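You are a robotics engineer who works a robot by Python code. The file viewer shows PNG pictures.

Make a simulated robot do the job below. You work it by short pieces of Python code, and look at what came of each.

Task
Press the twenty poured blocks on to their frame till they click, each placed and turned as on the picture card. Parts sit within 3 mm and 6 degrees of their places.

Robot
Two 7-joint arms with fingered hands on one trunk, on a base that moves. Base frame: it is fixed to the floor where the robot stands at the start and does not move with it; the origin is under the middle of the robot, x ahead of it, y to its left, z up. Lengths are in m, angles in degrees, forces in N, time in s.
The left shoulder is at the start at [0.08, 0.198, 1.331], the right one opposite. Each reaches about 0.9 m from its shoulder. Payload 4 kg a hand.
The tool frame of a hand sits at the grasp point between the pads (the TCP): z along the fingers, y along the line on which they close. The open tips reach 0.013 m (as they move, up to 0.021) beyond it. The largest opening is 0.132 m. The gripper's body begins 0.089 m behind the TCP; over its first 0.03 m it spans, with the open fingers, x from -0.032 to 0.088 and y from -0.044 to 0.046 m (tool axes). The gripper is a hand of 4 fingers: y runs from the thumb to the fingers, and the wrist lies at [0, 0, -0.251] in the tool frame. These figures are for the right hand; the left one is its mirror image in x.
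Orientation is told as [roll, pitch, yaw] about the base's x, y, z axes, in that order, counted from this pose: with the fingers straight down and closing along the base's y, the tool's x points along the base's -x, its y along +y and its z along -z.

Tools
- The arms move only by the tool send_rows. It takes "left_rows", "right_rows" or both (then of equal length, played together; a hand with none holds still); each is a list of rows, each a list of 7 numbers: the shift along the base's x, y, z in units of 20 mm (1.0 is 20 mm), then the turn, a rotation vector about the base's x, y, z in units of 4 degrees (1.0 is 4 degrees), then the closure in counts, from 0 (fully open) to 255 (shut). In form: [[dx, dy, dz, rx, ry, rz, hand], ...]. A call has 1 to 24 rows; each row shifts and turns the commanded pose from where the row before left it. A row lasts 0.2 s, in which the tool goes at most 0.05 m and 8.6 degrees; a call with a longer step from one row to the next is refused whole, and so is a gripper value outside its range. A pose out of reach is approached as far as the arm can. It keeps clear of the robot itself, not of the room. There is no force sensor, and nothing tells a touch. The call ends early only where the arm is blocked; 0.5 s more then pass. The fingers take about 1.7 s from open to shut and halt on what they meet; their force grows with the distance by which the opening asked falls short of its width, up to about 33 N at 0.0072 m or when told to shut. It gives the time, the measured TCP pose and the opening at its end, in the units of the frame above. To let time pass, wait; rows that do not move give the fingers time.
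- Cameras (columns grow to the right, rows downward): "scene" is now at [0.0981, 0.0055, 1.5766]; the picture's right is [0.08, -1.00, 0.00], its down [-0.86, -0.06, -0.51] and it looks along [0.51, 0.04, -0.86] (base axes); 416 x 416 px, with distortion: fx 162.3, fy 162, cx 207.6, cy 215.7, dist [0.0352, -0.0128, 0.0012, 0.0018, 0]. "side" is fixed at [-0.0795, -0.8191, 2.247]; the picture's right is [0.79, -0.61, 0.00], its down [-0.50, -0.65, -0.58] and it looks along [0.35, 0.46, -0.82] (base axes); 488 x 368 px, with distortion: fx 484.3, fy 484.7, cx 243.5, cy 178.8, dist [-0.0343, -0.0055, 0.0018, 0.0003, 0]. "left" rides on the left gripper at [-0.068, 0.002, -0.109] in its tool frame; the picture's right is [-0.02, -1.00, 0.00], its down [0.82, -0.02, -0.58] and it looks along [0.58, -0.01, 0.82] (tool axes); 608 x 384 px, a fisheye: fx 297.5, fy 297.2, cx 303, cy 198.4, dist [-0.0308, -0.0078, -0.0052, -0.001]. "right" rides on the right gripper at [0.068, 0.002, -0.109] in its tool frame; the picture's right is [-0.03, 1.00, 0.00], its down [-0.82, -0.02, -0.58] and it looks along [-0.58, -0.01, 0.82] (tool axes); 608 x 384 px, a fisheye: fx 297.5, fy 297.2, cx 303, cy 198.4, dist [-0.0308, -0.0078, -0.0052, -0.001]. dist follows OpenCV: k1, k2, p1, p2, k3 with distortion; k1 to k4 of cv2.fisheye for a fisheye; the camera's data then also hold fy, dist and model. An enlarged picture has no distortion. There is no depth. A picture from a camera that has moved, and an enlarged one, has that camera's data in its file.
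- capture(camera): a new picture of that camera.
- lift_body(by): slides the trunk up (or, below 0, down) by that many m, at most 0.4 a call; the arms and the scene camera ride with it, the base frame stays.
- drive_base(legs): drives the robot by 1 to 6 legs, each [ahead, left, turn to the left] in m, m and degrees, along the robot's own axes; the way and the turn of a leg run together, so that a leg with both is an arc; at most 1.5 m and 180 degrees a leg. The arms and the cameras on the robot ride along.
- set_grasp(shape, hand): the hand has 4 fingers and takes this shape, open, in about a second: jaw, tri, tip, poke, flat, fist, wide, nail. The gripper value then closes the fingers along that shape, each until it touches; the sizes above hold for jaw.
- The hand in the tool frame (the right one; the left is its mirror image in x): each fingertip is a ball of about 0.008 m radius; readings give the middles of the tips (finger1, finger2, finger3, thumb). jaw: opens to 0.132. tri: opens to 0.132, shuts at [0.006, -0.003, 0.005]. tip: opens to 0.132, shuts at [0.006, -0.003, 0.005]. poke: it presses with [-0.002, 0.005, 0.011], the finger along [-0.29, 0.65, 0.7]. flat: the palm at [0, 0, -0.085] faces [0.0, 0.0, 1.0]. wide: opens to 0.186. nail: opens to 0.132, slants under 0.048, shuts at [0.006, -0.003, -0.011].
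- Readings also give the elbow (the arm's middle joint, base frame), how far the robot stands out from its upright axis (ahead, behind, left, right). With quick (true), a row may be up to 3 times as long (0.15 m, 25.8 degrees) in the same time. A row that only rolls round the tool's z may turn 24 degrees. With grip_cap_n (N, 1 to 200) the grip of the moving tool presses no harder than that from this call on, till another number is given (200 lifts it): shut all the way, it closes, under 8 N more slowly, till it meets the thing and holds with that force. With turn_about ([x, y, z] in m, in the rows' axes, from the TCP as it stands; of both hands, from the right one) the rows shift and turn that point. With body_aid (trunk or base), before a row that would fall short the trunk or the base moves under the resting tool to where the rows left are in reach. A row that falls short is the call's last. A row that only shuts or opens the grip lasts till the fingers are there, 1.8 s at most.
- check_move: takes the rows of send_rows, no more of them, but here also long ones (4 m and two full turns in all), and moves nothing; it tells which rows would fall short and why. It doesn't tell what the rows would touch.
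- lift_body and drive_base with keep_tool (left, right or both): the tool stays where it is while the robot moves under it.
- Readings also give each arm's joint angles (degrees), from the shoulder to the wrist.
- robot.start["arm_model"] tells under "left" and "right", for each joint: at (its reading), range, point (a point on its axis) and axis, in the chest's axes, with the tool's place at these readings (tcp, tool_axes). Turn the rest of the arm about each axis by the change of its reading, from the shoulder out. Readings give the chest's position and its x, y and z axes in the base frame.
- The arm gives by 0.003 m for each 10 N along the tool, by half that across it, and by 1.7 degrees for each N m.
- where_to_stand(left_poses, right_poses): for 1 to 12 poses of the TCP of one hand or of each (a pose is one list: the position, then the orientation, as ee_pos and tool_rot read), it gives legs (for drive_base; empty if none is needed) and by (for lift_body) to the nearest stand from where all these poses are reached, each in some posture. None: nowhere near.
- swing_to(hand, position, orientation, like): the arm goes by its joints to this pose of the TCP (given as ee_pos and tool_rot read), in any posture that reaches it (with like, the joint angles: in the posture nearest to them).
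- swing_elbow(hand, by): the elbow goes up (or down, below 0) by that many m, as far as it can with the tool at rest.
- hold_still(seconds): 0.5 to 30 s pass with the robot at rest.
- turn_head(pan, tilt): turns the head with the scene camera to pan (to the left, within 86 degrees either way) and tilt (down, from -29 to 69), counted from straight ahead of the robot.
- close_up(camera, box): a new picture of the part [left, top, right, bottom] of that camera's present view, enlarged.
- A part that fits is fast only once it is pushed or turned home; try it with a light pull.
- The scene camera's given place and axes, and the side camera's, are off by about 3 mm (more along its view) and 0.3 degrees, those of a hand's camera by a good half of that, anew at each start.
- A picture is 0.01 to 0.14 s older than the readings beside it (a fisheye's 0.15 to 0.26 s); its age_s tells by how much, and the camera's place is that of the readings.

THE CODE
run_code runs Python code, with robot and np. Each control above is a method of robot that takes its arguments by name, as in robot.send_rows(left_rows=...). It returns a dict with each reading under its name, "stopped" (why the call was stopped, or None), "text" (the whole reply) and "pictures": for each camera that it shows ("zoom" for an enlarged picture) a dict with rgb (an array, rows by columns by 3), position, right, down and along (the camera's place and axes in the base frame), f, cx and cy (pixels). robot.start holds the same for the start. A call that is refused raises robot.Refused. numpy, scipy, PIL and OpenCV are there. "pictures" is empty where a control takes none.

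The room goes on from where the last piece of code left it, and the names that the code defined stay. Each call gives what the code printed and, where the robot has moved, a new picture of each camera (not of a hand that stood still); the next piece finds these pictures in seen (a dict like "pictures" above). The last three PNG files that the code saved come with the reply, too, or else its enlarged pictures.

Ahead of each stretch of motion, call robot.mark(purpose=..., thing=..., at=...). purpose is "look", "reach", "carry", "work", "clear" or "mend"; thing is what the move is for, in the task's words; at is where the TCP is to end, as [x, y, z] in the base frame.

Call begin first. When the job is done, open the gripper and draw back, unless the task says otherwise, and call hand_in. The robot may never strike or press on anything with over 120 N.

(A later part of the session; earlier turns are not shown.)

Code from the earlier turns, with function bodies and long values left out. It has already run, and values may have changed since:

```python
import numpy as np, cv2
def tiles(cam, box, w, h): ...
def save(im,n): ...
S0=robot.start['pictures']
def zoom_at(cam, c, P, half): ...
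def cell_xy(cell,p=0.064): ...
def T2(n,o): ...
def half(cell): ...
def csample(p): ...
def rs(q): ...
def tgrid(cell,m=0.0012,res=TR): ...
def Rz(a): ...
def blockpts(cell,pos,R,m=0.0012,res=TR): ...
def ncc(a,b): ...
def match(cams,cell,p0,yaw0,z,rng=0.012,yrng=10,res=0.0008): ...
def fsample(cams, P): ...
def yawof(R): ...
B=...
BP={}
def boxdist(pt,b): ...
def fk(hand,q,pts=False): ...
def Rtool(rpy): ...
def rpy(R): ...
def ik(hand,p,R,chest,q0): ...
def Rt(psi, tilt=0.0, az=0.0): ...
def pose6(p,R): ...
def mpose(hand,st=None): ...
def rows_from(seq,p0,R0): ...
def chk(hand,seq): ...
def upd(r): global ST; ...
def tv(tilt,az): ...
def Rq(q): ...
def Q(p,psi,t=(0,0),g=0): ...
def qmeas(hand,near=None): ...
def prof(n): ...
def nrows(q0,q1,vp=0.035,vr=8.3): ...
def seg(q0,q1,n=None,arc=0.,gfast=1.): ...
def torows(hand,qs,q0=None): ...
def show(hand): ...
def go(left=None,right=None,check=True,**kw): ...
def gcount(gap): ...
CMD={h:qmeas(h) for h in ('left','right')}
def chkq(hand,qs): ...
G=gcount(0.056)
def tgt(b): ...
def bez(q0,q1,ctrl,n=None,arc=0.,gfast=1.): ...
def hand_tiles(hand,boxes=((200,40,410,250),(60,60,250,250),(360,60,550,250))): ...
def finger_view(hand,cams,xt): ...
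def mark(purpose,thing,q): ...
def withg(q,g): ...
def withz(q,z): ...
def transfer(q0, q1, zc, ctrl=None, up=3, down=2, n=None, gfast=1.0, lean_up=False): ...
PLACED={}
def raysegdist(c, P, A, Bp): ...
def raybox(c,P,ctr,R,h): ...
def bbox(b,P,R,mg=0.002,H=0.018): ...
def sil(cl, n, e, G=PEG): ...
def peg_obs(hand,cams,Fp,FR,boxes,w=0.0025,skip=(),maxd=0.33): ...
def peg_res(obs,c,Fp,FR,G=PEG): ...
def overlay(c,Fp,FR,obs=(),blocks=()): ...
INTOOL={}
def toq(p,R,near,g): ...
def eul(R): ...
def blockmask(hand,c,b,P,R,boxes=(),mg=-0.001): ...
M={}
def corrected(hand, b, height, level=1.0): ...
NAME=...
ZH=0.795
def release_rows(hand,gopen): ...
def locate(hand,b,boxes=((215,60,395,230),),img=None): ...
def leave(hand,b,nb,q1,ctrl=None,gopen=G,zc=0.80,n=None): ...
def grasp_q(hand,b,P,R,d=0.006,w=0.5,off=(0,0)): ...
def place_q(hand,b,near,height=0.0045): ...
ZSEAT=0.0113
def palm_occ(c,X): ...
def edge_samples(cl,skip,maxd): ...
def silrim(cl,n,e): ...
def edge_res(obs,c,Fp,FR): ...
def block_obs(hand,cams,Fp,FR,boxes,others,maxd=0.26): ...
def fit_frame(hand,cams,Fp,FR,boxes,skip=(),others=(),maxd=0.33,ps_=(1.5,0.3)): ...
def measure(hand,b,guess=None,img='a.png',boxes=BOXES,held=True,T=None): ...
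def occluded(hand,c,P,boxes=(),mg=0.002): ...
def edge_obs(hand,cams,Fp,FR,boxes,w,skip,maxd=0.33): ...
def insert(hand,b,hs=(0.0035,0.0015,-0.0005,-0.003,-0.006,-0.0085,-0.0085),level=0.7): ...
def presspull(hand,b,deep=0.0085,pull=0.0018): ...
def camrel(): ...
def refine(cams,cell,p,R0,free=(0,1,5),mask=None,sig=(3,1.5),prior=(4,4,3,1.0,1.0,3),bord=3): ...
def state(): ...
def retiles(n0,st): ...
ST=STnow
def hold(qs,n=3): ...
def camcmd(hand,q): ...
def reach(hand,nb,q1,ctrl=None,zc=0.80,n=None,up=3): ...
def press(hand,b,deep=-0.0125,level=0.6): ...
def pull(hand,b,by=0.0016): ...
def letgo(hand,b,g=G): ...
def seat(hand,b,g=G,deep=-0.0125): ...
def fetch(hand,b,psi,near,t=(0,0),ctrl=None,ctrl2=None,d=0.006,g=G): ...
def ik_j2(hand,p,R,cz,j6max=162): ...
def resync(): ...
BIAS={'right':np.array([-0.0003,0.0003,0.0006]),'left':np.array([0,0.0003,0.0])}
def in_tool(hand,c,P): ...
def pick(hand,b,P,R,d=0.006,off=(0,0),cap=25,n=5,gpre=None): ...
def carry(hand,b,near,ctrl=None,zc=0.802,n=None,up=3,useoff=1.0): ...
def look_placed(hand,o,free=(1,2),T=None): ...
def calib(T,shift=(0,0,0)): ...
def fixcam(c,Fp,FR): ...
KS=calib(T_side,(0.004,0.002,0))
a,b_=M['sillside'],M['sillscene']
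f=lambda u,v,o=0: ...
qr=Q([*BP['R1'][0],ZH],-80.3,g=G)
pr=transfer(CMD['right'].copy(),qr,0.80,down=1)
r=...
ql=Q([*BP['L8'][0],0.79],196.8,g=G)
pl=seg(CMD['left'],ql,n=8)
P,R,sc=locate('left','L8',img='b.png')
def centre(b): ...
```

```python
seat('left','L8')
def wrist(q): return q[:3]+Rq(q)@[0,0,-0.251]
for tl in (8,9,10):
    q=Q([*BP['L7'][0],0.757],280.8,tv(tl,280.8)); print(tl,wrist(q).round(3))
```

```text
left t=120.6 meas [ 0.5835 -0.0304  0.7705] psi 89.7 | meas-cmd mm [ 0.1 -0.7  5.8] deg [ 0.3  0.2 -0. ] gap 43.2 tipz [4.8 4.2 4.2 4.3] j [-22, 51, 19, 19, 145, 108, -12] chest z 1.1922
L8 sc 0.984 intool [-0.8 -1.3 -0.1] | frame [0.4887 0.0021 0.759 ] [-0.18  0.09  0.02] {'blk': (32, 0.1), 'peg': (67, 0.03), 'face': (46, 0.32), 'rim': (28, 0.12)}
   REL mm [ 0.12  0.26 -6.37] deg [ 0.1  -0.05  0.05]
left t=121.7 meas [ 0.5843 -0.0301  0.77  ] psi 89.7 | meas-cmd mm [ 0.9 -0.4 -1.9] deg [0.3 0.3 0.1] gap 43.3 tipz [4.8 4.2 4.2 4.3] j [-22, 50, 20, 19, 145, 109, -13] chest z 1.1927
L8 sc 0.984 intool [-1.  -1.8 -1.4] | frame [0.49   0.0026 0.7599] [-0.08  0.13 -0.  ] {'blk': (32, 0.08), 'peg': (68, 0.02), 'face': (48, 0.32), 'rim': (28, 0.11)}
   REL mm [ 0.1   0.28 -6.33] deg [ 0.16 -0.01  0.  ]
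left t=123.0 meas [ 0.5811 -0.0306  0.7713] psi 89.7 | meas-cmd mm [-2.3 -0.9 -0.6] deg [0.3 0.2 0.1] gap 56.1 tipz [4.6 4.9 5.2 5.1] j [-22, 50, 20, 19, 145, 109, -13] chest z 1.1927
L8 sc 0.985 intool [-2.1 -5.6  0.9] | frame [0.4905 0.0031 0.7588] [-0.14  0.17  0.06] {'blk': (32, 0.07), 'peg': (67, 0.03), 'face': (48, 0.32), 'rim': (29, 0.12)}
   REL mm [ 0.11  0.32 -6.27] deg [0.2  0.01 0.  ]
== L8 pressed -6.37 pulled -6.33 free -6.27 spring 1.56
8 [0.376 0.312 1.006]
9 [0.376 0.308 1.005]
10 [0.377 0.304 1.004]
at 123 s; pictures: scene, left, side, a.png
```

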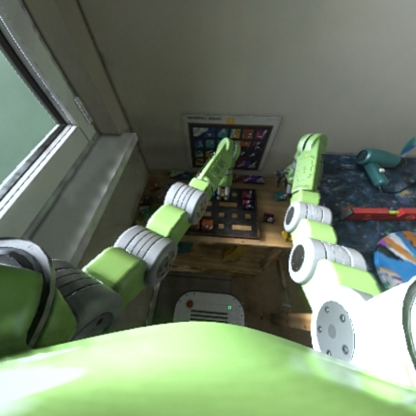

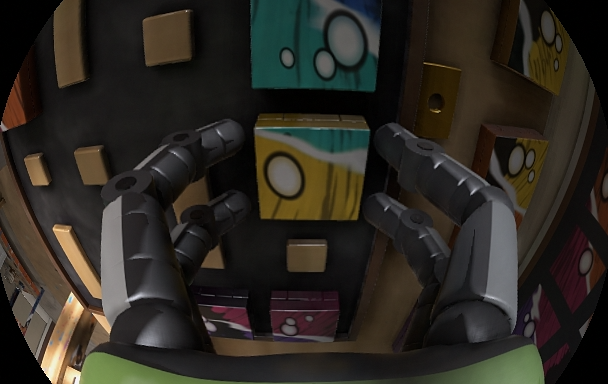

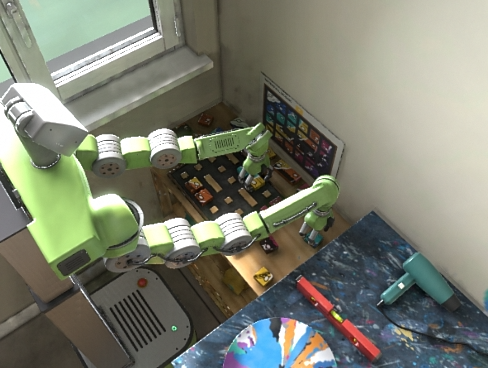

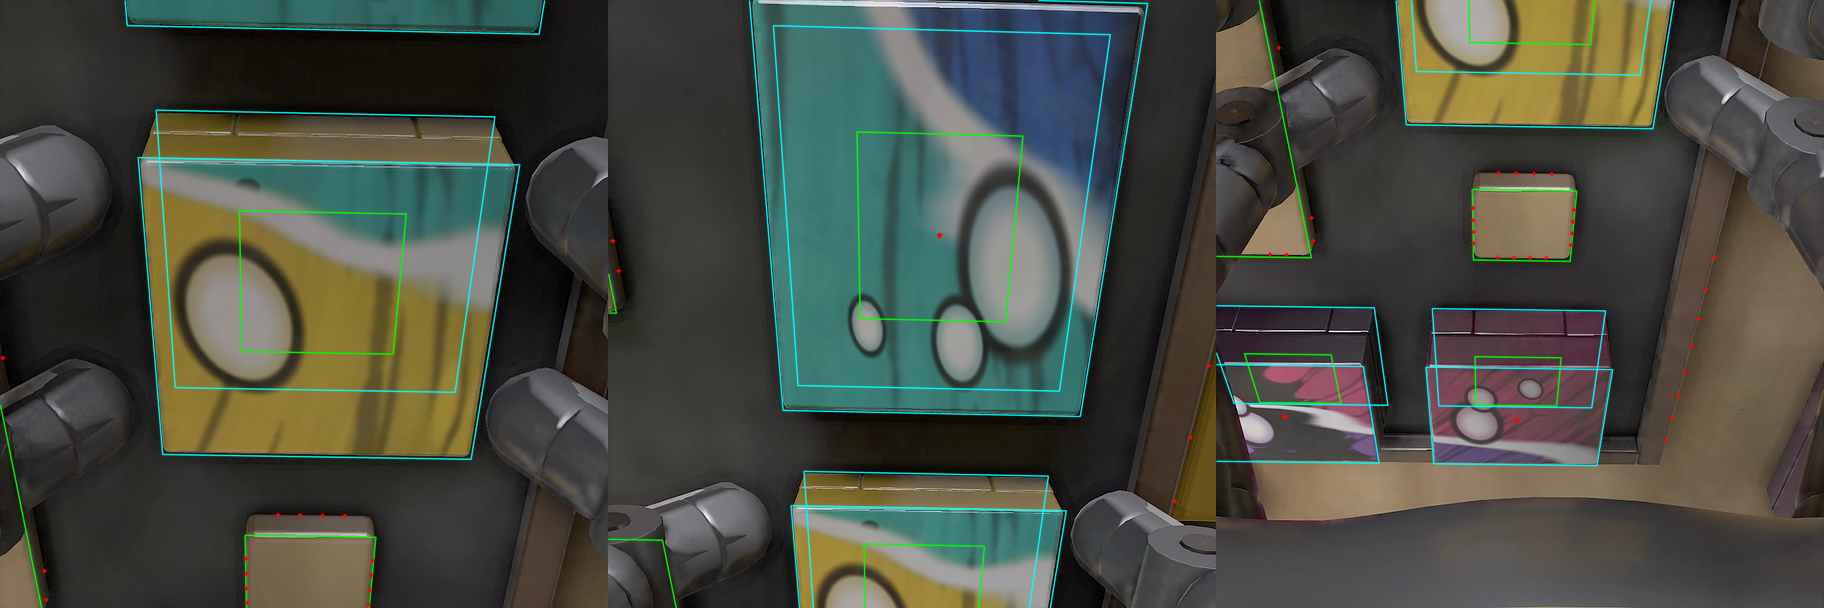

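```python
def fetch(hand,b,psi,near,t=(0,0),ctrl=None,ctrl2=None,d=0.006,g=G,off=(0,0),zh=0.79):
    reach(hand,b,Q([*(BP[b][0]+off),zh],psi,t,g=g),ctrl=ctrl)
    P,R,sc=locate(hand,b); assert sc>0.85
    pick(hand,b,P,R,d=d,off=off,n=4); centre(b); return carry(hand,b,near,ctrl=ctrl2)
m=fetch('left','L6',258.9,180,d=0.005)
```

```text
left t=130.1 meas [0.4568 0.2817 0.7901] psi 259.2 | meas-cmd mm [ 0.1 -0.2  0.1] deg [0.3 0.  0.2] gap 56.2 tipz [4.6 4.9 5.2 5.1] j [11, -2, 55, 61, 117, 151, 95] chest z 1.1910
L6 at [0.4558 0.2816 0.7586] d [-0.9 -0.3] yaw 79.0 (78.9) sc 0.993
   block in command coordinates [0.4571 0.2812 0.7582] dyaw -0.3
left t=132.5 meas [0.4575 0.2813 0.7581] psi 259.2 | meas-cmd mm [ 0.4  0.1 -0.1] deg [0.6 0.  0.2] gap 42.7 tipz [4.7 4.9 4.4 4.9] j [11, -1, 47, 65, 123, 145, 101] chest z 1.1910
left t=137.4 meas [ 0.4579 -0.158   0.7799] psi 180.3 | meas-cmd mm [ 0.6  0.2 -0.9] deg [ 0.3 -0.1  0.3] gap 42.7 tipz [4.7 4.9 4.4 4.9] j [-39, 32, 32, 37, 135, 127, 85] chest z 1.1919
L6 sc 0.984 intool [-0.3 -1.1 -1.2] | frame [0.487  0.0053 0.758 ] [-0.06 -0.17  0.02] {'blk': (16, 0.05), 'peg': (80, 0.05), 'face': (20, 0.26), 'rim': (35, 0.09)}
   REL mm [ 2.61 -2.22  4.93] deg [0.17 0.01 0.9 ]
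   in tool [ 1.2 -0.1 -0.7]
at 137 s; pictures: scene, left, side, a.png
```

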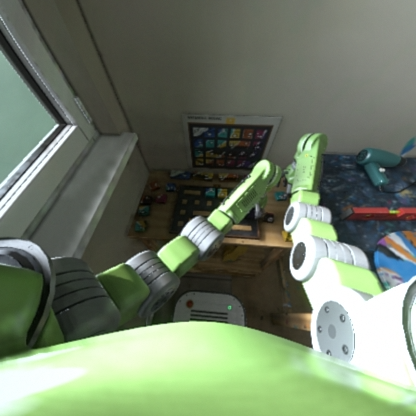

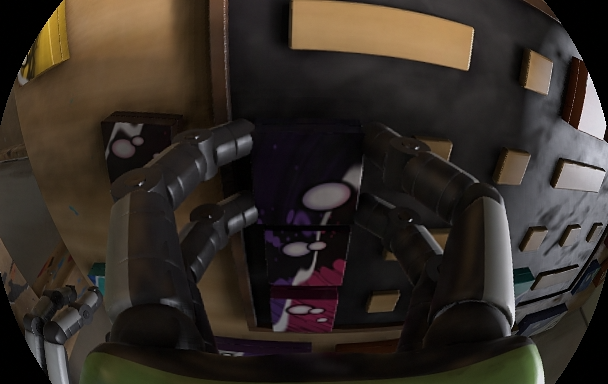

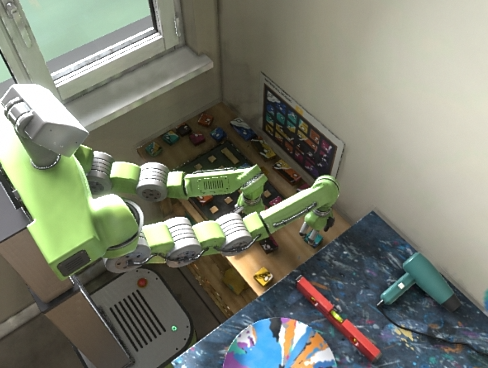

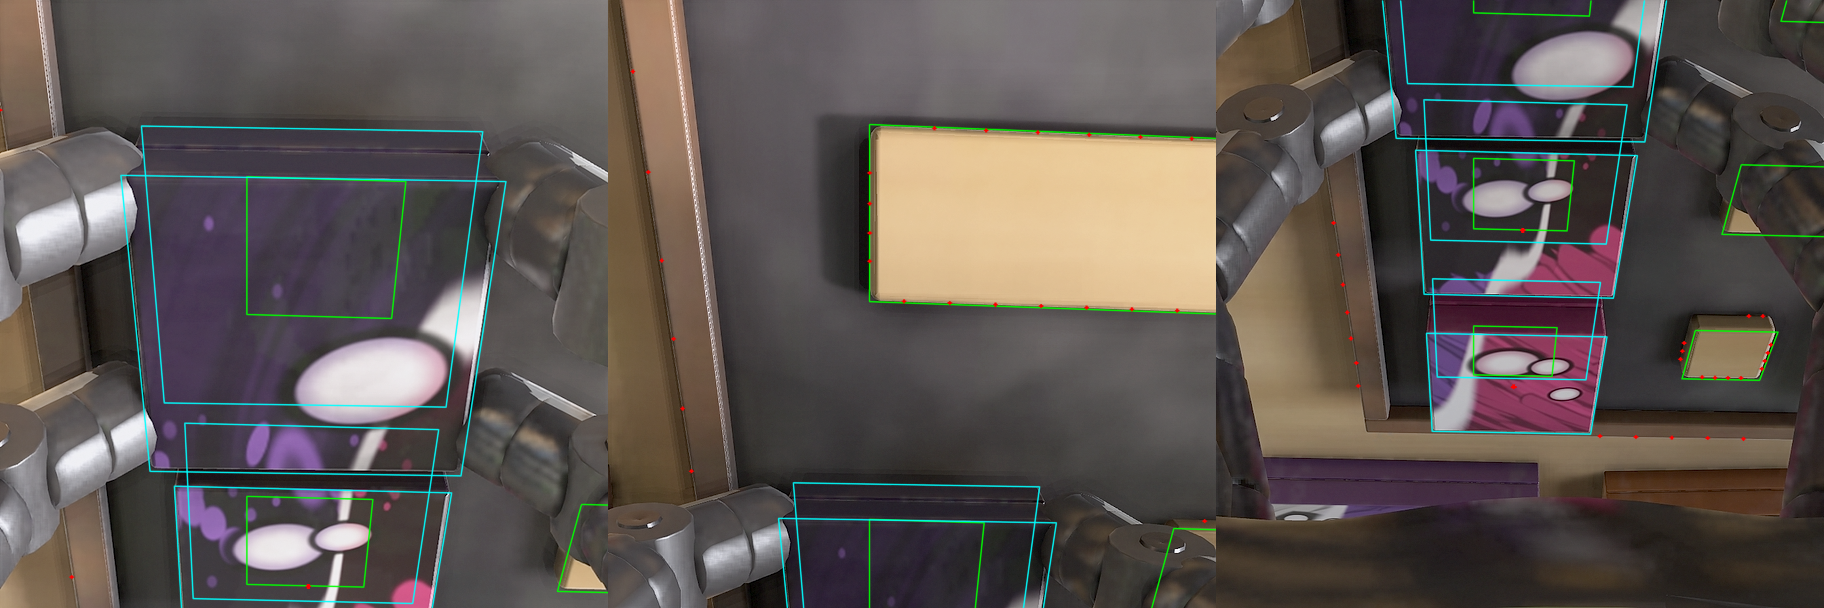

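```python
def align(hand,b,tol=0.0018):
    if np.linalg.norm(M['rel'][:2])>tol or abs(M['ang'][2])>(1.5 if B[b][0][2]==1 else 0.7):
        assert M['sc']>0.9 and np.abs(M['rel'][:2]).max()<0.007 and np.abs(M['ang']).max()<3,'check the picture'
        q=corrected(hand,b,0.002,0.6); mark('carry',NAME[b],q); go(**{hand:hold(seg(CMD[hand],q,n=2),2)}); measure(hand,b)
def seat(hand,b,g=G,deep=-0.0125): align(hand,b); press(hand,b,deep); pull(hand,b); letgo(hand,b,g)
seat('left','L6')
```

```text
left t=138.3 meas [ 0.4566 -0.1553  0.777 ] psi 179.1 | meas-cmd mm [ 1.9  0.6 -0.9] deg [ 0.  -0.  -0.1] gap 42.7 tipz [4.7 4.9 4.4 4.9] j [-39, 31, 33, 38, 135, 127, 84] chest z 1.1919
L6 sc 0.986 intool [-0.7 -1.5 -0.9] | frame [0.4874 0.005  0.758 ] [-0.06 -0.17 -0.03] {'blk': (16, 0.06), 'peg': (85, 0.05), 'face': (16, 0.25), 'rim': (35, 0.1)}
   REL mm [0.76 1.3  1.75] deg [ 0.2  -0.4  -0.34]
left t=140.0 meas [ 0.4552 -0.1586  0.769 ] psi 179.7 | meas-cmd mm [ 1.1 -1.4  5.4] deg [ 0.3  0.2 -0.2] gap 43.0 tipz [4.7 3.5 4.4 4.5] j [-39, 31, 31, 38, 136, 125, 85] chest z 1.1916
L6 sc 0.985 intool [ 0.9 -2.9 -0.6] | frame [0.4879 0.0043 0.7581] [ 0.03 -0.18  0.09] {'blk': (16, 0.06), 'peg': (71, 0.06), 'face': (16, 0.3), 'rim': (29, 0.07)}
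   REL mm [ 0.07  0.06 -6.33] deg [ 0.17 -0.19  0.12]
left t=141.1 meas [ 0.4549 -0.1583  0.7694] psi 179.6 | meas-cmd mm [ 0.9 -1.1 -1.2] deg [ 0.2  0.3 -0.1] gap 42.9 tipz [4.7 4.1 4.4 5.3] j [-39, 31, 32, 38, 136, 125, 85] chest z 1.1904
L6 sc 0.985 intool [ 0.4 -2.6 -1.9] | frame [0.4873 0.0043 0.7596] [-0.04 -0.06 -0.04] {'blk': (16, 0.08), 'peg': (72, 0.06), 'face': (17, 0.3), 'rim': (30, 0.1)}
   REL mm [ 0.15  0.07 -6.38] deg [ 0.19 -0.21  0.11]
left t=142.3 meas [ 0.4545 -0.1571  0.7697] psi 179.6 | meas-cmd mm [ 0.5  0.1 -0.9] deg [ 0.2  0.3 -0.1] gap 55.9 tipz [5.3 4.8 4.6 4.5] j [-39, 31, 32, 38, 136, 126, 85] chest z 1.1912
L6 sc 0.986 intool [ 1.  -2.  -0.6] | frame [0.4877 0.0049 0.7586] [-0.01 -0.22 -0.03] {'blk': (16, 0.06), 'peg': (76, 0.06), 'face': (20, 0.28), 'rim': (30, 0.07)}
   REL mm [ 0.03  0.09 -6.27] deg [ 0.32 -0.18  0.18]
== L6 pressed -6.33 pulled -6.38 free -6.27 spring 0.57
at 142 s; pictures: scene, left, side, a.png
```

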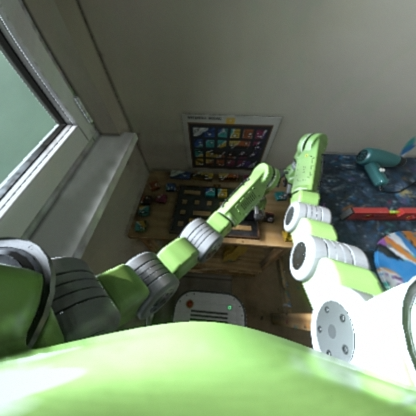

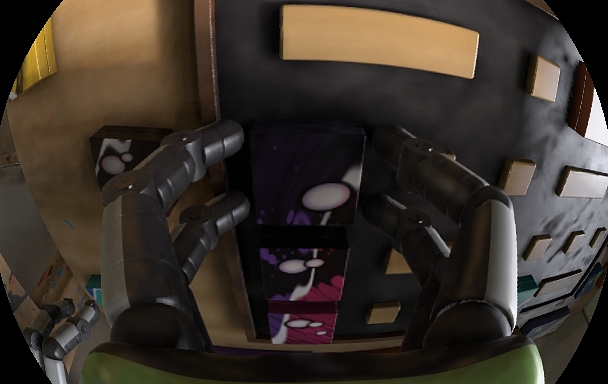

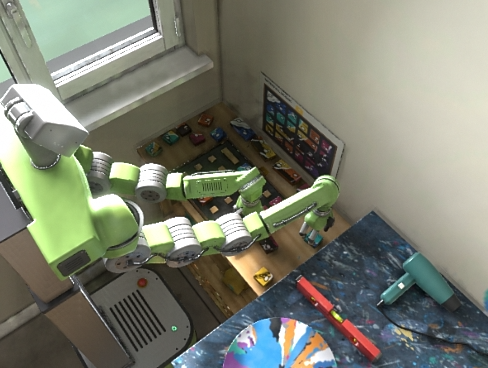

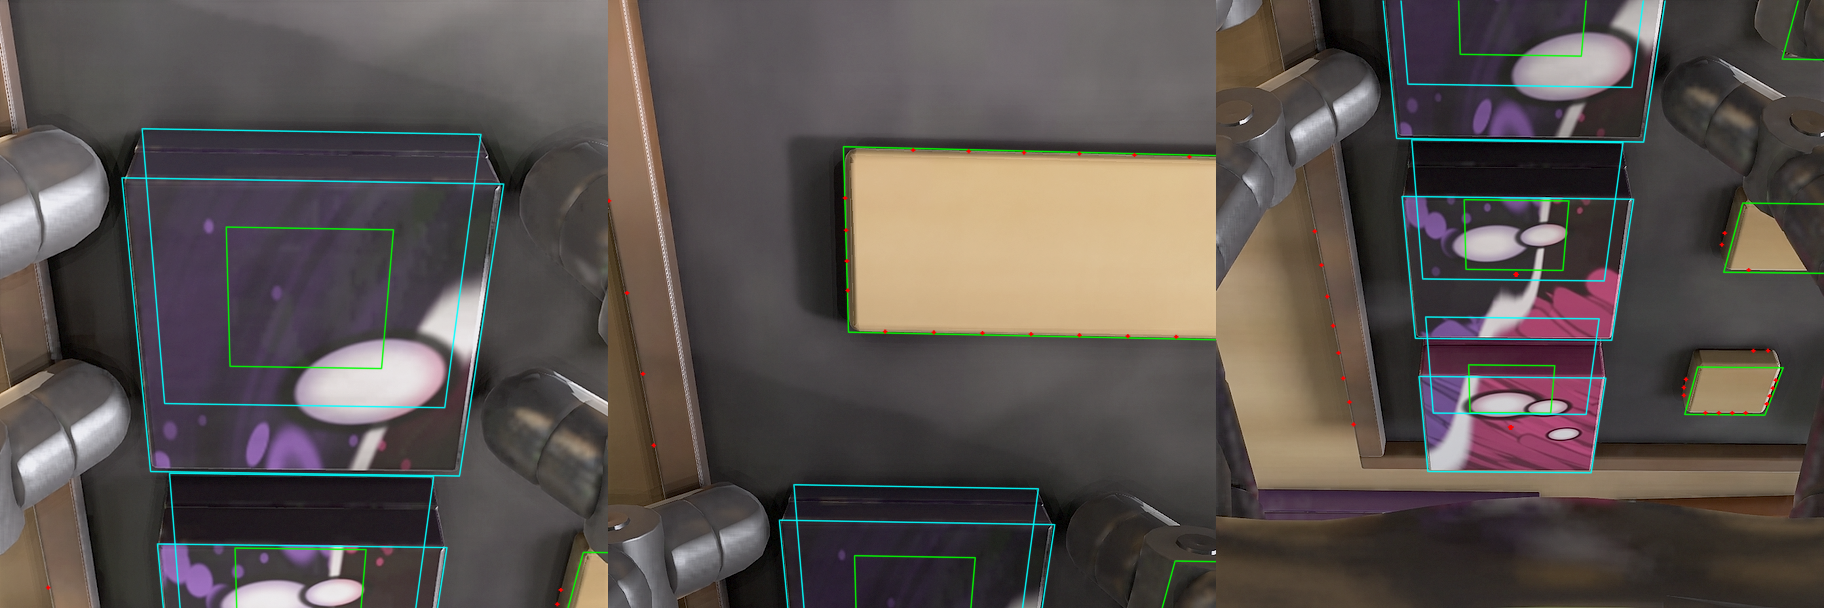

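```python
def hoverq(b,psi,t,zh=0.79,g=G,off=(0,0)):
    q=Q([*(BP[b][0]+off),zh],psi,t,g=g); q[:2]-=(Rq(q)[:,2]*0.005)[:2]; return q
q1=hoverq('L7',280.8,tv(9,280.8)); print(wrist(q1))
reach('left','L7',q1,ctrl=(0.43,0.15))
P,R,sc=locate('left','L7')
z=zoom_at('scene',robot.capture(camera='scene')['pictures']['scene'],wrist(q1),40); z2=zoom_at('side',S0['side'],wrist(q1),50)
im=np.zeros((416,904,3),np.uint8); im[:,:416]=z['rgb']; im[:z2['rgb'].shape[0],416:]=z2['rgb']; save(cv2.resize(im,None,fx=1.8,fy=1.8),'a.png')
```

```text
[0.37654276 0.30725631 1.03790977]
left t=147.4 meas [0.3699 0.3453 0.7894] psi 280.8 | meas-cmd mm [ 0.7 -0.5 -0.6] deg [ 0.  -0.3  0.3] gap 56.0 tipz [5.3 4.8 4.6 4.5] j [17, -24, 70, 68, 110, 149, 109] chest z 1.1910
L7 at [0.3679 0.3457 0.7576] d [-1.2 -0.9] yaw 100.9 (100.8) sc 0.976
at 147 s; pictures: scene, left, side, a.png
```

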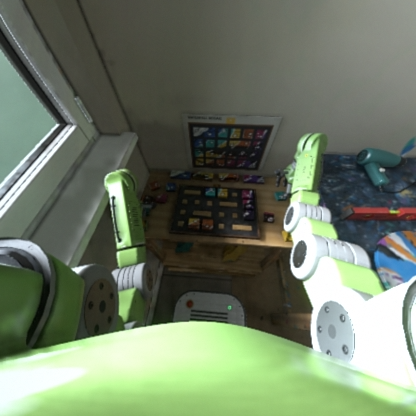

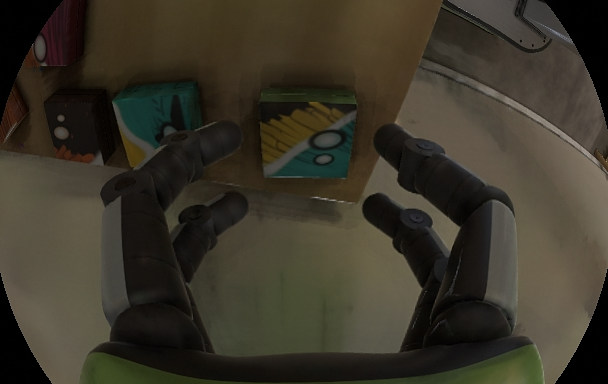

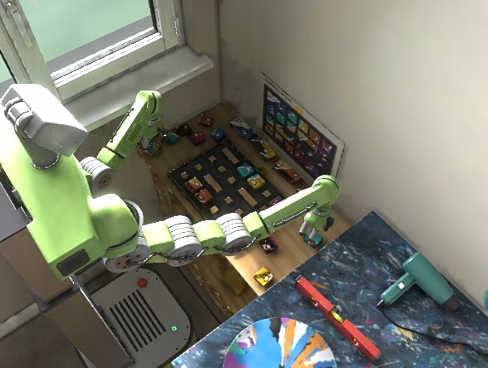

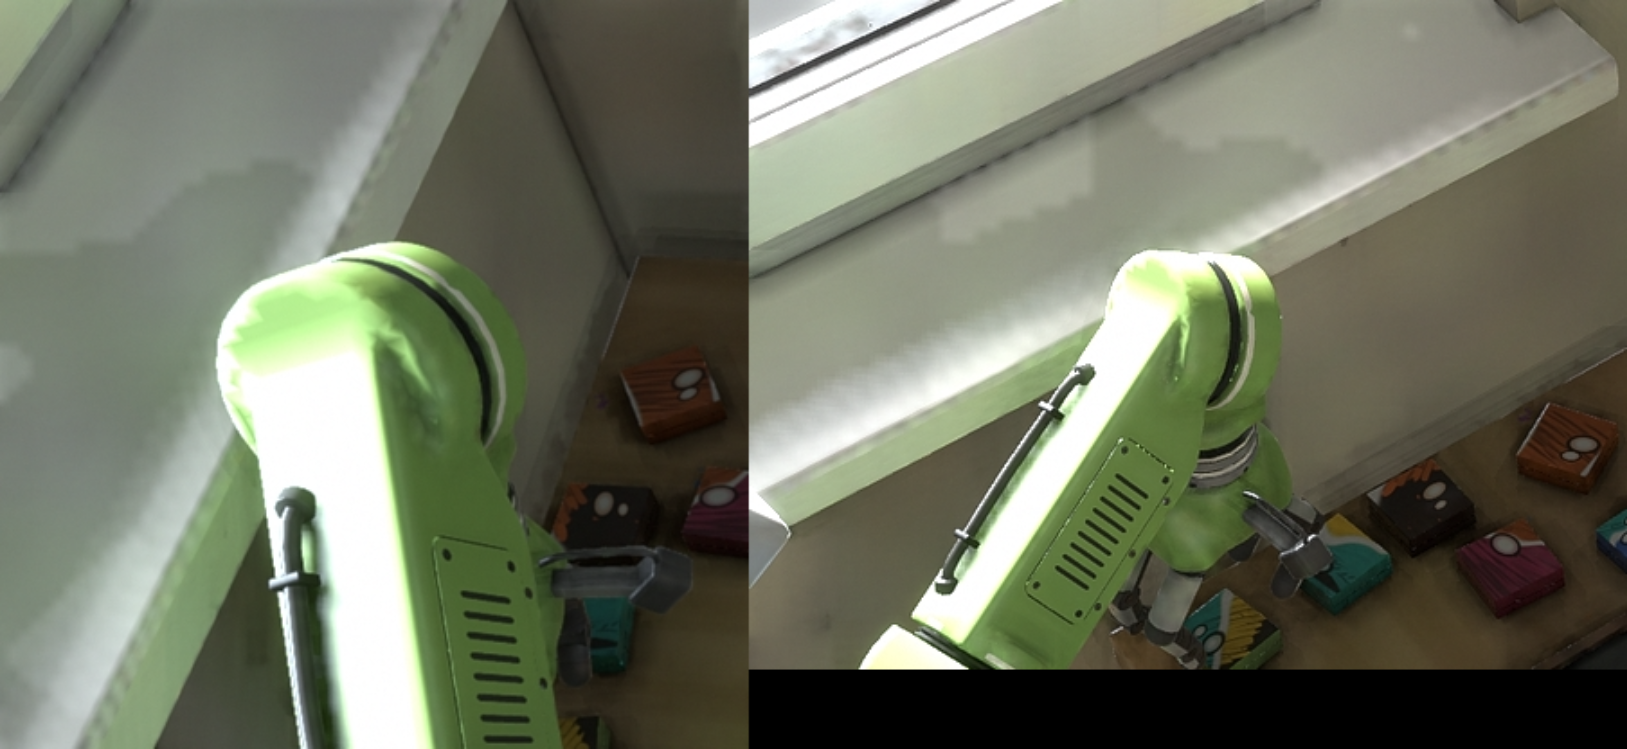

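```python
print(ST['stands out'])
pick('left','L7',P,R,d=0.0055,n=5); centre('L7')
m=carry('left','L7',180,zc=0.803)
```

```text
[0.729, 0.275, 0.382, 0.39]
   block in command coordinates [0.3687 0.3471 0.7585] dyaw 0.1
left t=149.9 meas [0.3696 0.3458 0.7576] psi 280.8 | meas-cmd mm [ 0.8 -0.5 -0.3] deg [-0.  -0.3  0.3] gap 44.4 tipz [3.9 4.  3.6 4.2] j [17, -22, 62, 71, 115, 143, 114] chest z 1.1910
left t=154.2 meas [0.5206 0.0338 0.7807] psi 180.1 | meas-cmd mm [ 0.5 -0.7  0.2] deg [ 0.1  0.1 -0.1] gap 44.4 tipz [3.9 4.  3.6 4.2] j [-20, 7, 52, 48, 134, 122, 67] chest z 1.1938
L7 sc 0.963 intool [ 1.9 -1.8 -1.5] | frame [0.49   0.0042 0.7592] [-0.2  -0.18 -0.  ] {'blk': (40, 0.06), 'peg': (79, 0.08), 'face': (40, 0.3), 'rim': (18, 0.25)}
   REL mm [ 0.47 -0.66  5.34] deg [ 0.04 -0.57  0.06]
   in tool [ 0.8  0.3 -1.4]
at 154 s; pictures: scene, left, side, a.png
```

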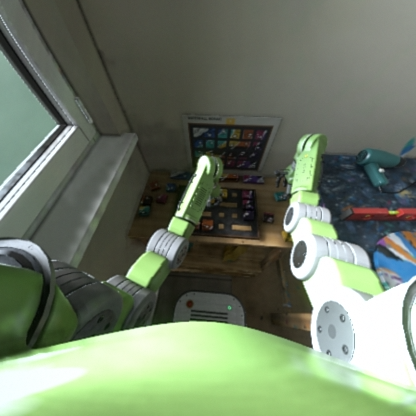

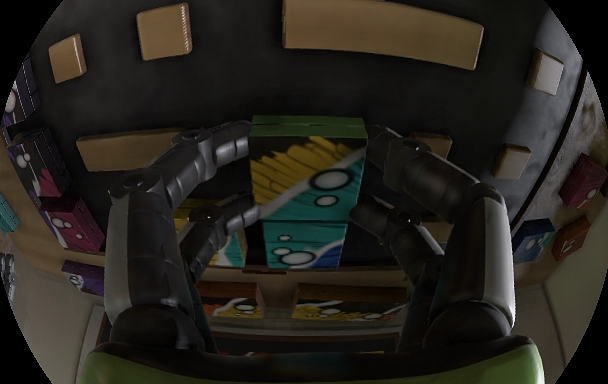

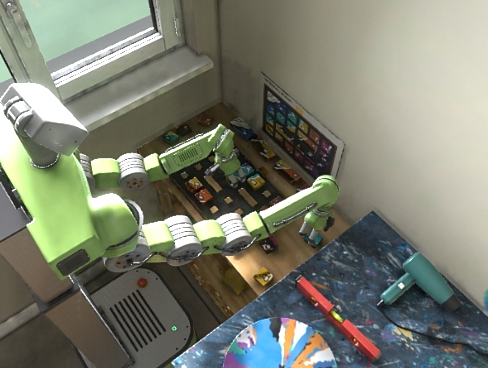

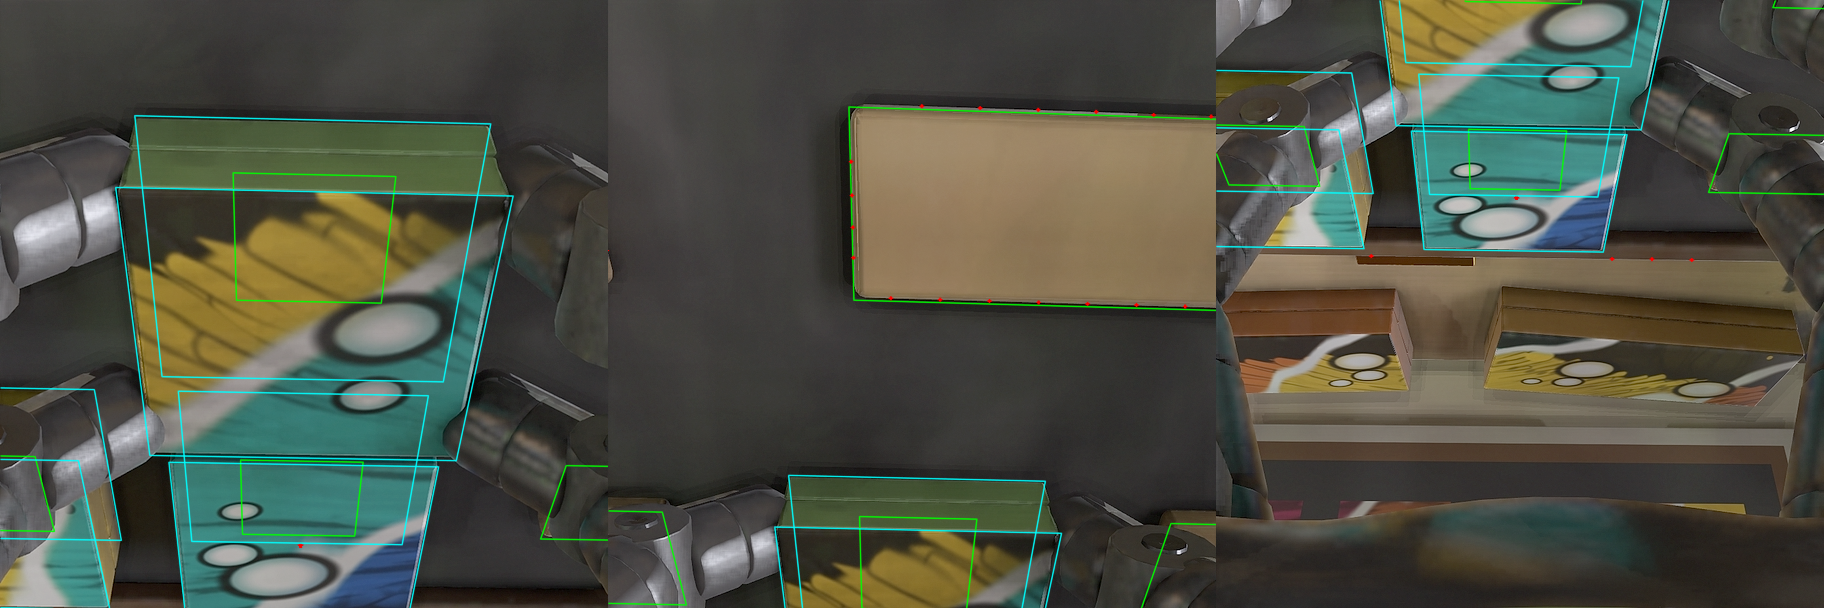

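```python
seat('left','L7')
```

```text
left t=156.1 meas [0.5199 0.0346 0.7687] psi 180.1 | meas-cmd mm [ 0.1 -0.5  6.1] deg [ 0.2  0.1 -0. ] gap 44.2 tipz [3.9 4.  3.6 4.2] j [-20, 8, 50, 48, 136, 120, 68] chest z 1.1946
L7 sc 0.963 intool [ 0.5 -2.  -1. ] | frame [0.4883 0.0045 0.7582] [-0.11 -0.09 -0.09] {'blk': (32, 0.07), 'peg': (79, 0.07), 'face': (31, 0.3), 'rim': (18, 0.15)}
   REL mm [-0.08  0.11 -6.43] deg [ 0.12 -0.09  0.08]
left t=157.2 meas [0.5198 0.0347 0.7691] psi 180.1 | meas-cmd mm [ 0.  -0.4 -0.9] deg [0.2 0.4 0.1] gap 44.1 tipz [3.9 4.  3.6 4.2] j [-20, 8, 50, 48, 135, 121, 68] chest z 1.1943
L7 sc 0.963 intool [ 0.9 -1.8 -2.9] | frame [0.4886 0.0045 0.7605] [-0.08 -0.21  0.04] {'blk': (40, 0.12), 'peg': (79, 0.05), 'face': (29, 0.3), 'rim': (18, 0.15)}
   REL mm [-0.21  0.1  -6.41] deg [ 0.23 -0.04  0.1 ]
left t=158.7 meas [0.519  0.0339 0.7703] psi 180.1 | meas-cmd mm [-0.8 -1.2  0.3] deg [0.2 0.3 0.1] gap 54.9 tipz [4.9 5.7 5.1 6.2] j [-20, 8, 51, 48, 135, 121, 68] chest z 1.1944
L7 sc 0.968 intool [ 1.5 -2.5 -0.4] | frame [0.4887 0.0043 0.7592] [-0.05 -0.03  0.07] {'blk': (40, 0.08), 'peg': (77, 0.05), 'face': (29, 0.32), 'rim': (18, 0.14)}
   REL mm [-0.3   0.12 -6.27] deg [0.19 0.08 0.08]
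== L7 pressed -6.43 pulled -6.41 free -6.27 spring 0.78
at 159 s; pictures: scene, left, side, a.png
```

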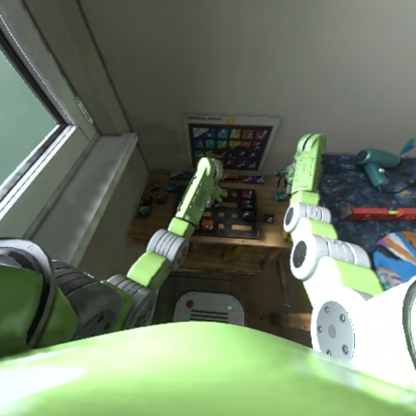

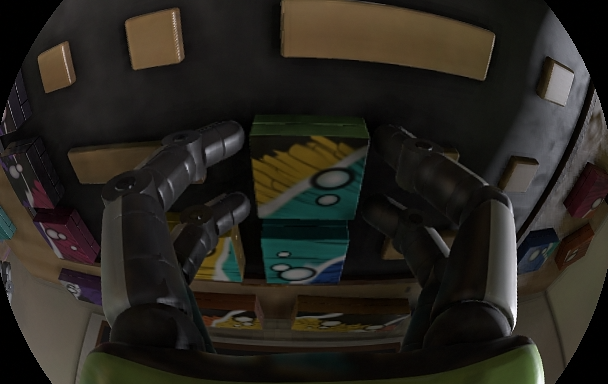

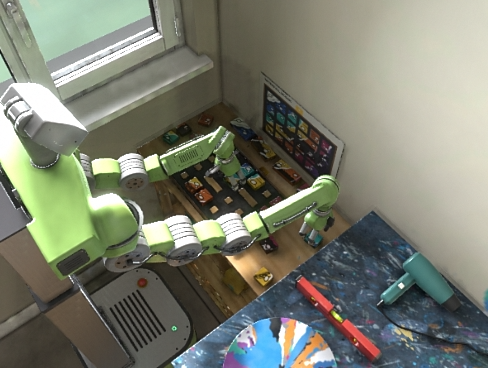

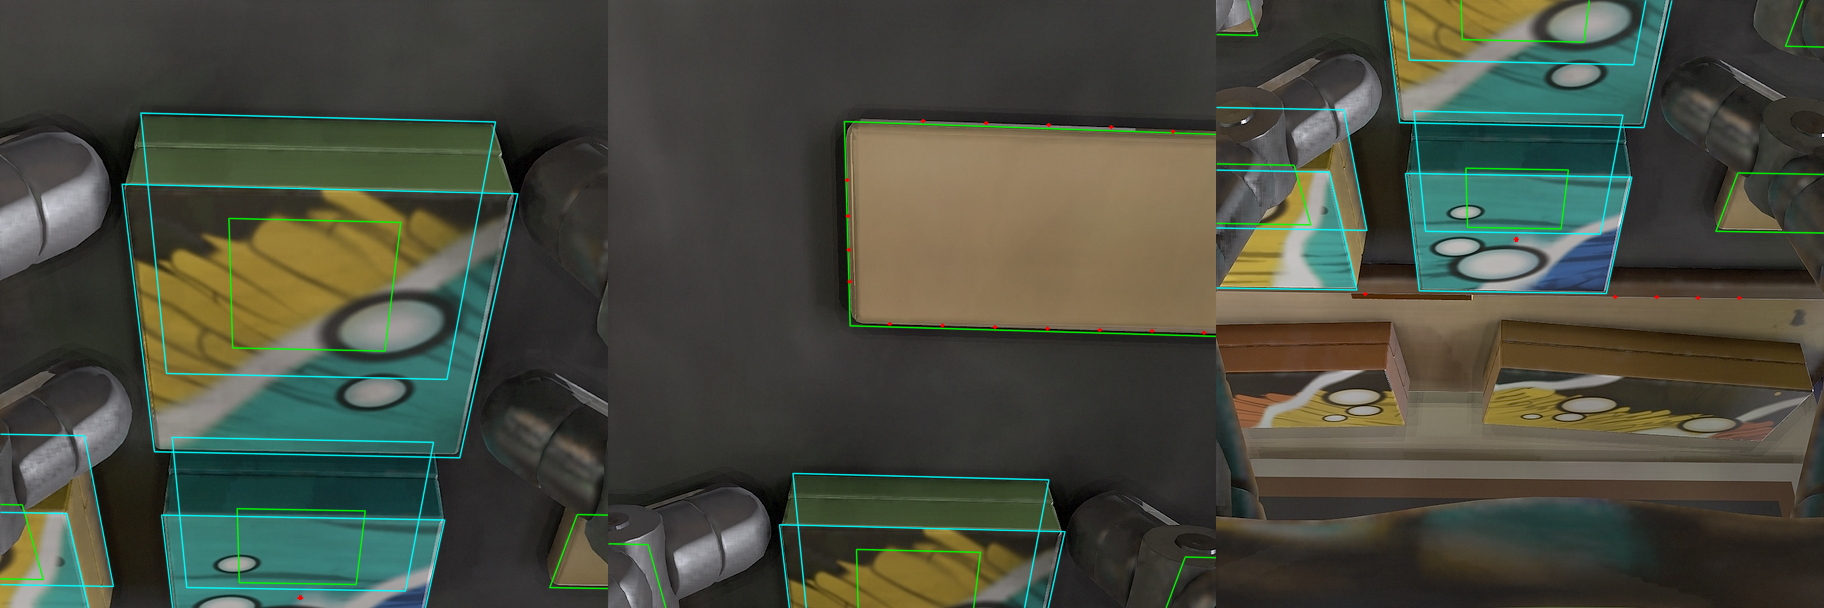

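```python
m=fetch('left','L4',265.8,270,d=0.006)
```

```text
left t=162.5 meas [0.5349 0.2857 0.7897] psi 265.8 | meas-cmd mm [-0.7 -1.8 -0.3] deg [0.  0.3 0.1] gap 54.3 tipz [4.9 5.1 5.1 6.2] j [10, 19, 42, 48, 126, 140, 113] chest z 1.1890
L4 at [0.5341 0.2868 0.7592] d [-1.4 -0.7] yaw -4.3 (-4.2) sc 0.974
   block in command coordinates [0.5357 0.2883 0.7587] dyaw -0.1
left t=165.0 meas [0.5353 0.2874 0.7559] psi 265.8 | meas-cmd mm [-0.4 -0.9 -1.7] deg [0.1 0.3 0.1] gap 42.6 tipz [3.8 4.7 5.4 4.6] j [10, 20, 36, 50, 131, 133, 117] chest z 1.1889
left t=168.8 meas [ 0.3915 -0.0299  0.7787] psi 270.3 | meas-cmd mm [-1.7 -0.6 -1.5] deg [ 0.3 -0.   0.1] gap 42.4 tipz [3.8 4.7 5.4 4.6] j [-32, -4, 55, 63, 118, 150, 150] chest z 1.1900
L4 sc 0.963 intool [-2.8 -0.8 -3.9] | frame [0.4856 0.0013 0.7587] [ 0.11 -0.07  0.06] {'blk': (32, 0.08), 'peg': (79, 0.03), 'face': (19, 0.45), 'rim': (25, 0.06)}
   REL mm [ 1.   -1.83  6.13] deg [0.02 0.19 1.29]
   in tool [ 0.   0.4 -3.1]
at 169 s; pictures: scene, left, side, a.png
```

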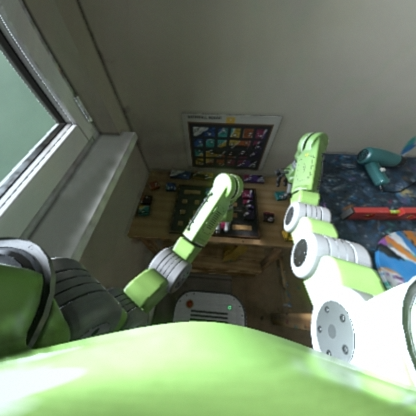

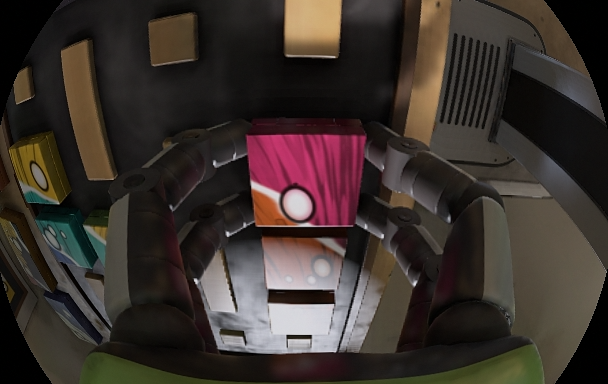

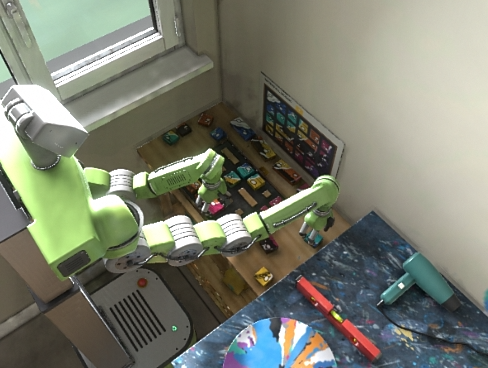

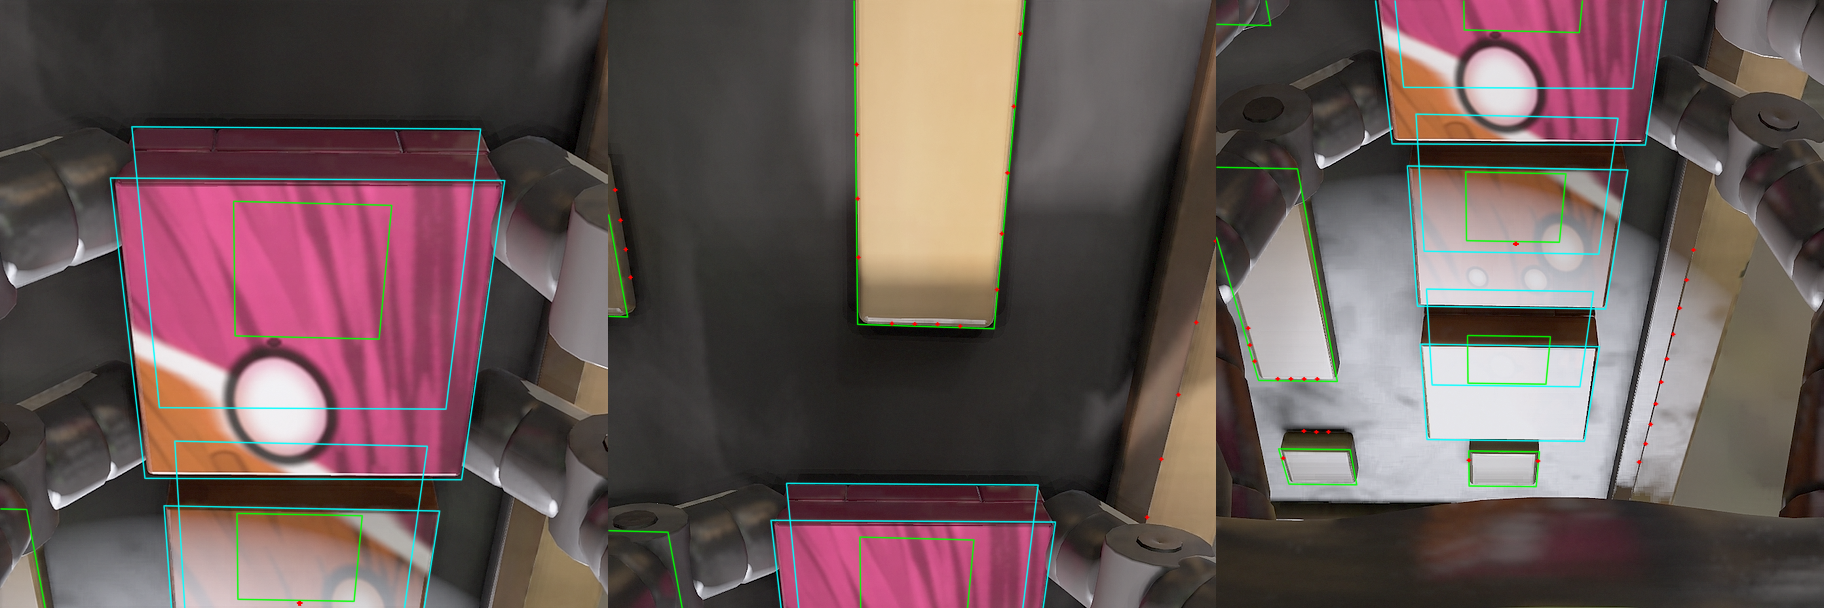

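```python
G2=gcount(0.0505)
seat('left','L4',g=G2)
def side_check():
    T=tiles('side',[175,120,310,265],82,62); c=T[0]['position']; Fp,FR=KS; out=[]
    for o in PLACED:
        P0=Fp+FR@np.r_[cell_xy(B[o][0]),ZSEAT]; P,R,sc=refine(T,B[o][0],P0,FR,free=(0,1,5),sig=(4,2))
        if sc>0.8: out.append('%s %s %.1f (%.2f)'%(o,((FR.T@(P-P0))[:2]*1000).round(2),yawof(FR.T@R),sc))
    print('\n'.join(out)); return T
Ts=side_check()
```

```text
left t=169.7 meas [ 0.3918 -0.0304  0.7757] psi 269.1 | meas-cmd mm [-0.4 -2.9 -0.3] deg [0.4 0.1 0. ] gap 42.4 tipz [3.8 4.7 5.4 4.6] j [-32, -4, 54, 64, 119, 149, 150] chest z 1.1900
L4 sc 0.966 intool [ 1.2 -0.2 -3.4] | frame [0.4868 0.0039 0.7589] [0.22 0.12 0.29] {'blk': (32, 0.05), 'peg': (75, 0.03), 'face': (15, 0.47), 'rim': (23, 0.09)}
   REL mm [ 0.56 -0.54  2.13] deg [ 0.05 -0.14 -0.26]
left t=171.2 meas [ 0.3903 -0.03    0.7661] psi 269.0 | meas-cmd mm [-1.3 -3.1  4.7] deg [ 0.   0.  -0.2] gap 42.8 tipz [3.8 4.7 5.4 4.6] j [-32, -4, 52, 65, 120, 147, 151] chest z 1.1888
L4 sc 0.968 intool [-0.6  0.3 -5.2] | frame [0.4865 0.0019 0.7598] [ 0.13 -0.17  0.13] {'blk': (32, 0.09), 'peg': (68, 0.03), 'face': (14, 0.52), 'rim': (22, 0.09)}
   REL mm [ 0.06 -0.21 -6.17] deg [ 0.12 -0.01 -0.01]
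left t=172.3 meas [ 0.3916 -0.0289  0.767 ] psi 268.9 | meas-cmd mm [-0. -2. -2.] deg [-0.1  0.2  0.1] gap 42.6 tipz [5.1 4.7 5.4 4.6] j [-32, -4, 52, 65, 120, 148, 151] chest z 1.1899
L4 sc 0.968 intool [-1.3 -1.9 -3.9] | frame [0.4857 0.002  0.759 ] [ 0.04 -0.   -0.07] {'blk': (32, 0.09), 'peg': (70, 0.03), 'face': (14, 0.52), 'rim': (21, 0.1)}
   REL mm [ 0.05 -0.24 -6.12] deg [ 0.15  0.04 -0.01]
left t=173.3 meas [ 0.3911 -0.0286  0.7689] psi 269.0 | meas-cmd mm [-0.5 -1.7 -0.1] deg [0.  0.2 0.1] gap 49.2 tipz [5.  5.3 5.3 5.2] j [-32, -4, 52, 65, 120, 148, 151] chest z 1.1900
L4 sc 0.968 intool [-0.9 -0.5 -1.3] | frame [0.4865 0.0029 0.7585] [ 0.13 -0.11  0.01] {'blk': (32, 0.06), 'peg': (71, 0.03), 'face': (15, 0.52), 'rim': (22, 0.07)}
   REL mm [ 0.05 -0.27 -6.07] deg [ 0.08  0.04 -0.03]
== L4 pressed -6.17 pulled -6.12 free -6.07 spring 1.17
R3 [-0.55 -0.68] 0.2 (0.97)
L8 [-0.62 -0.81] 0.0 (1.00)
L7 [-0.68 -0.74] -0.0 (0.99)
L4 [-0.64 -0.32] -0.1 (0.96)
at 173 s; pictures: scene, left, side, a.png
```

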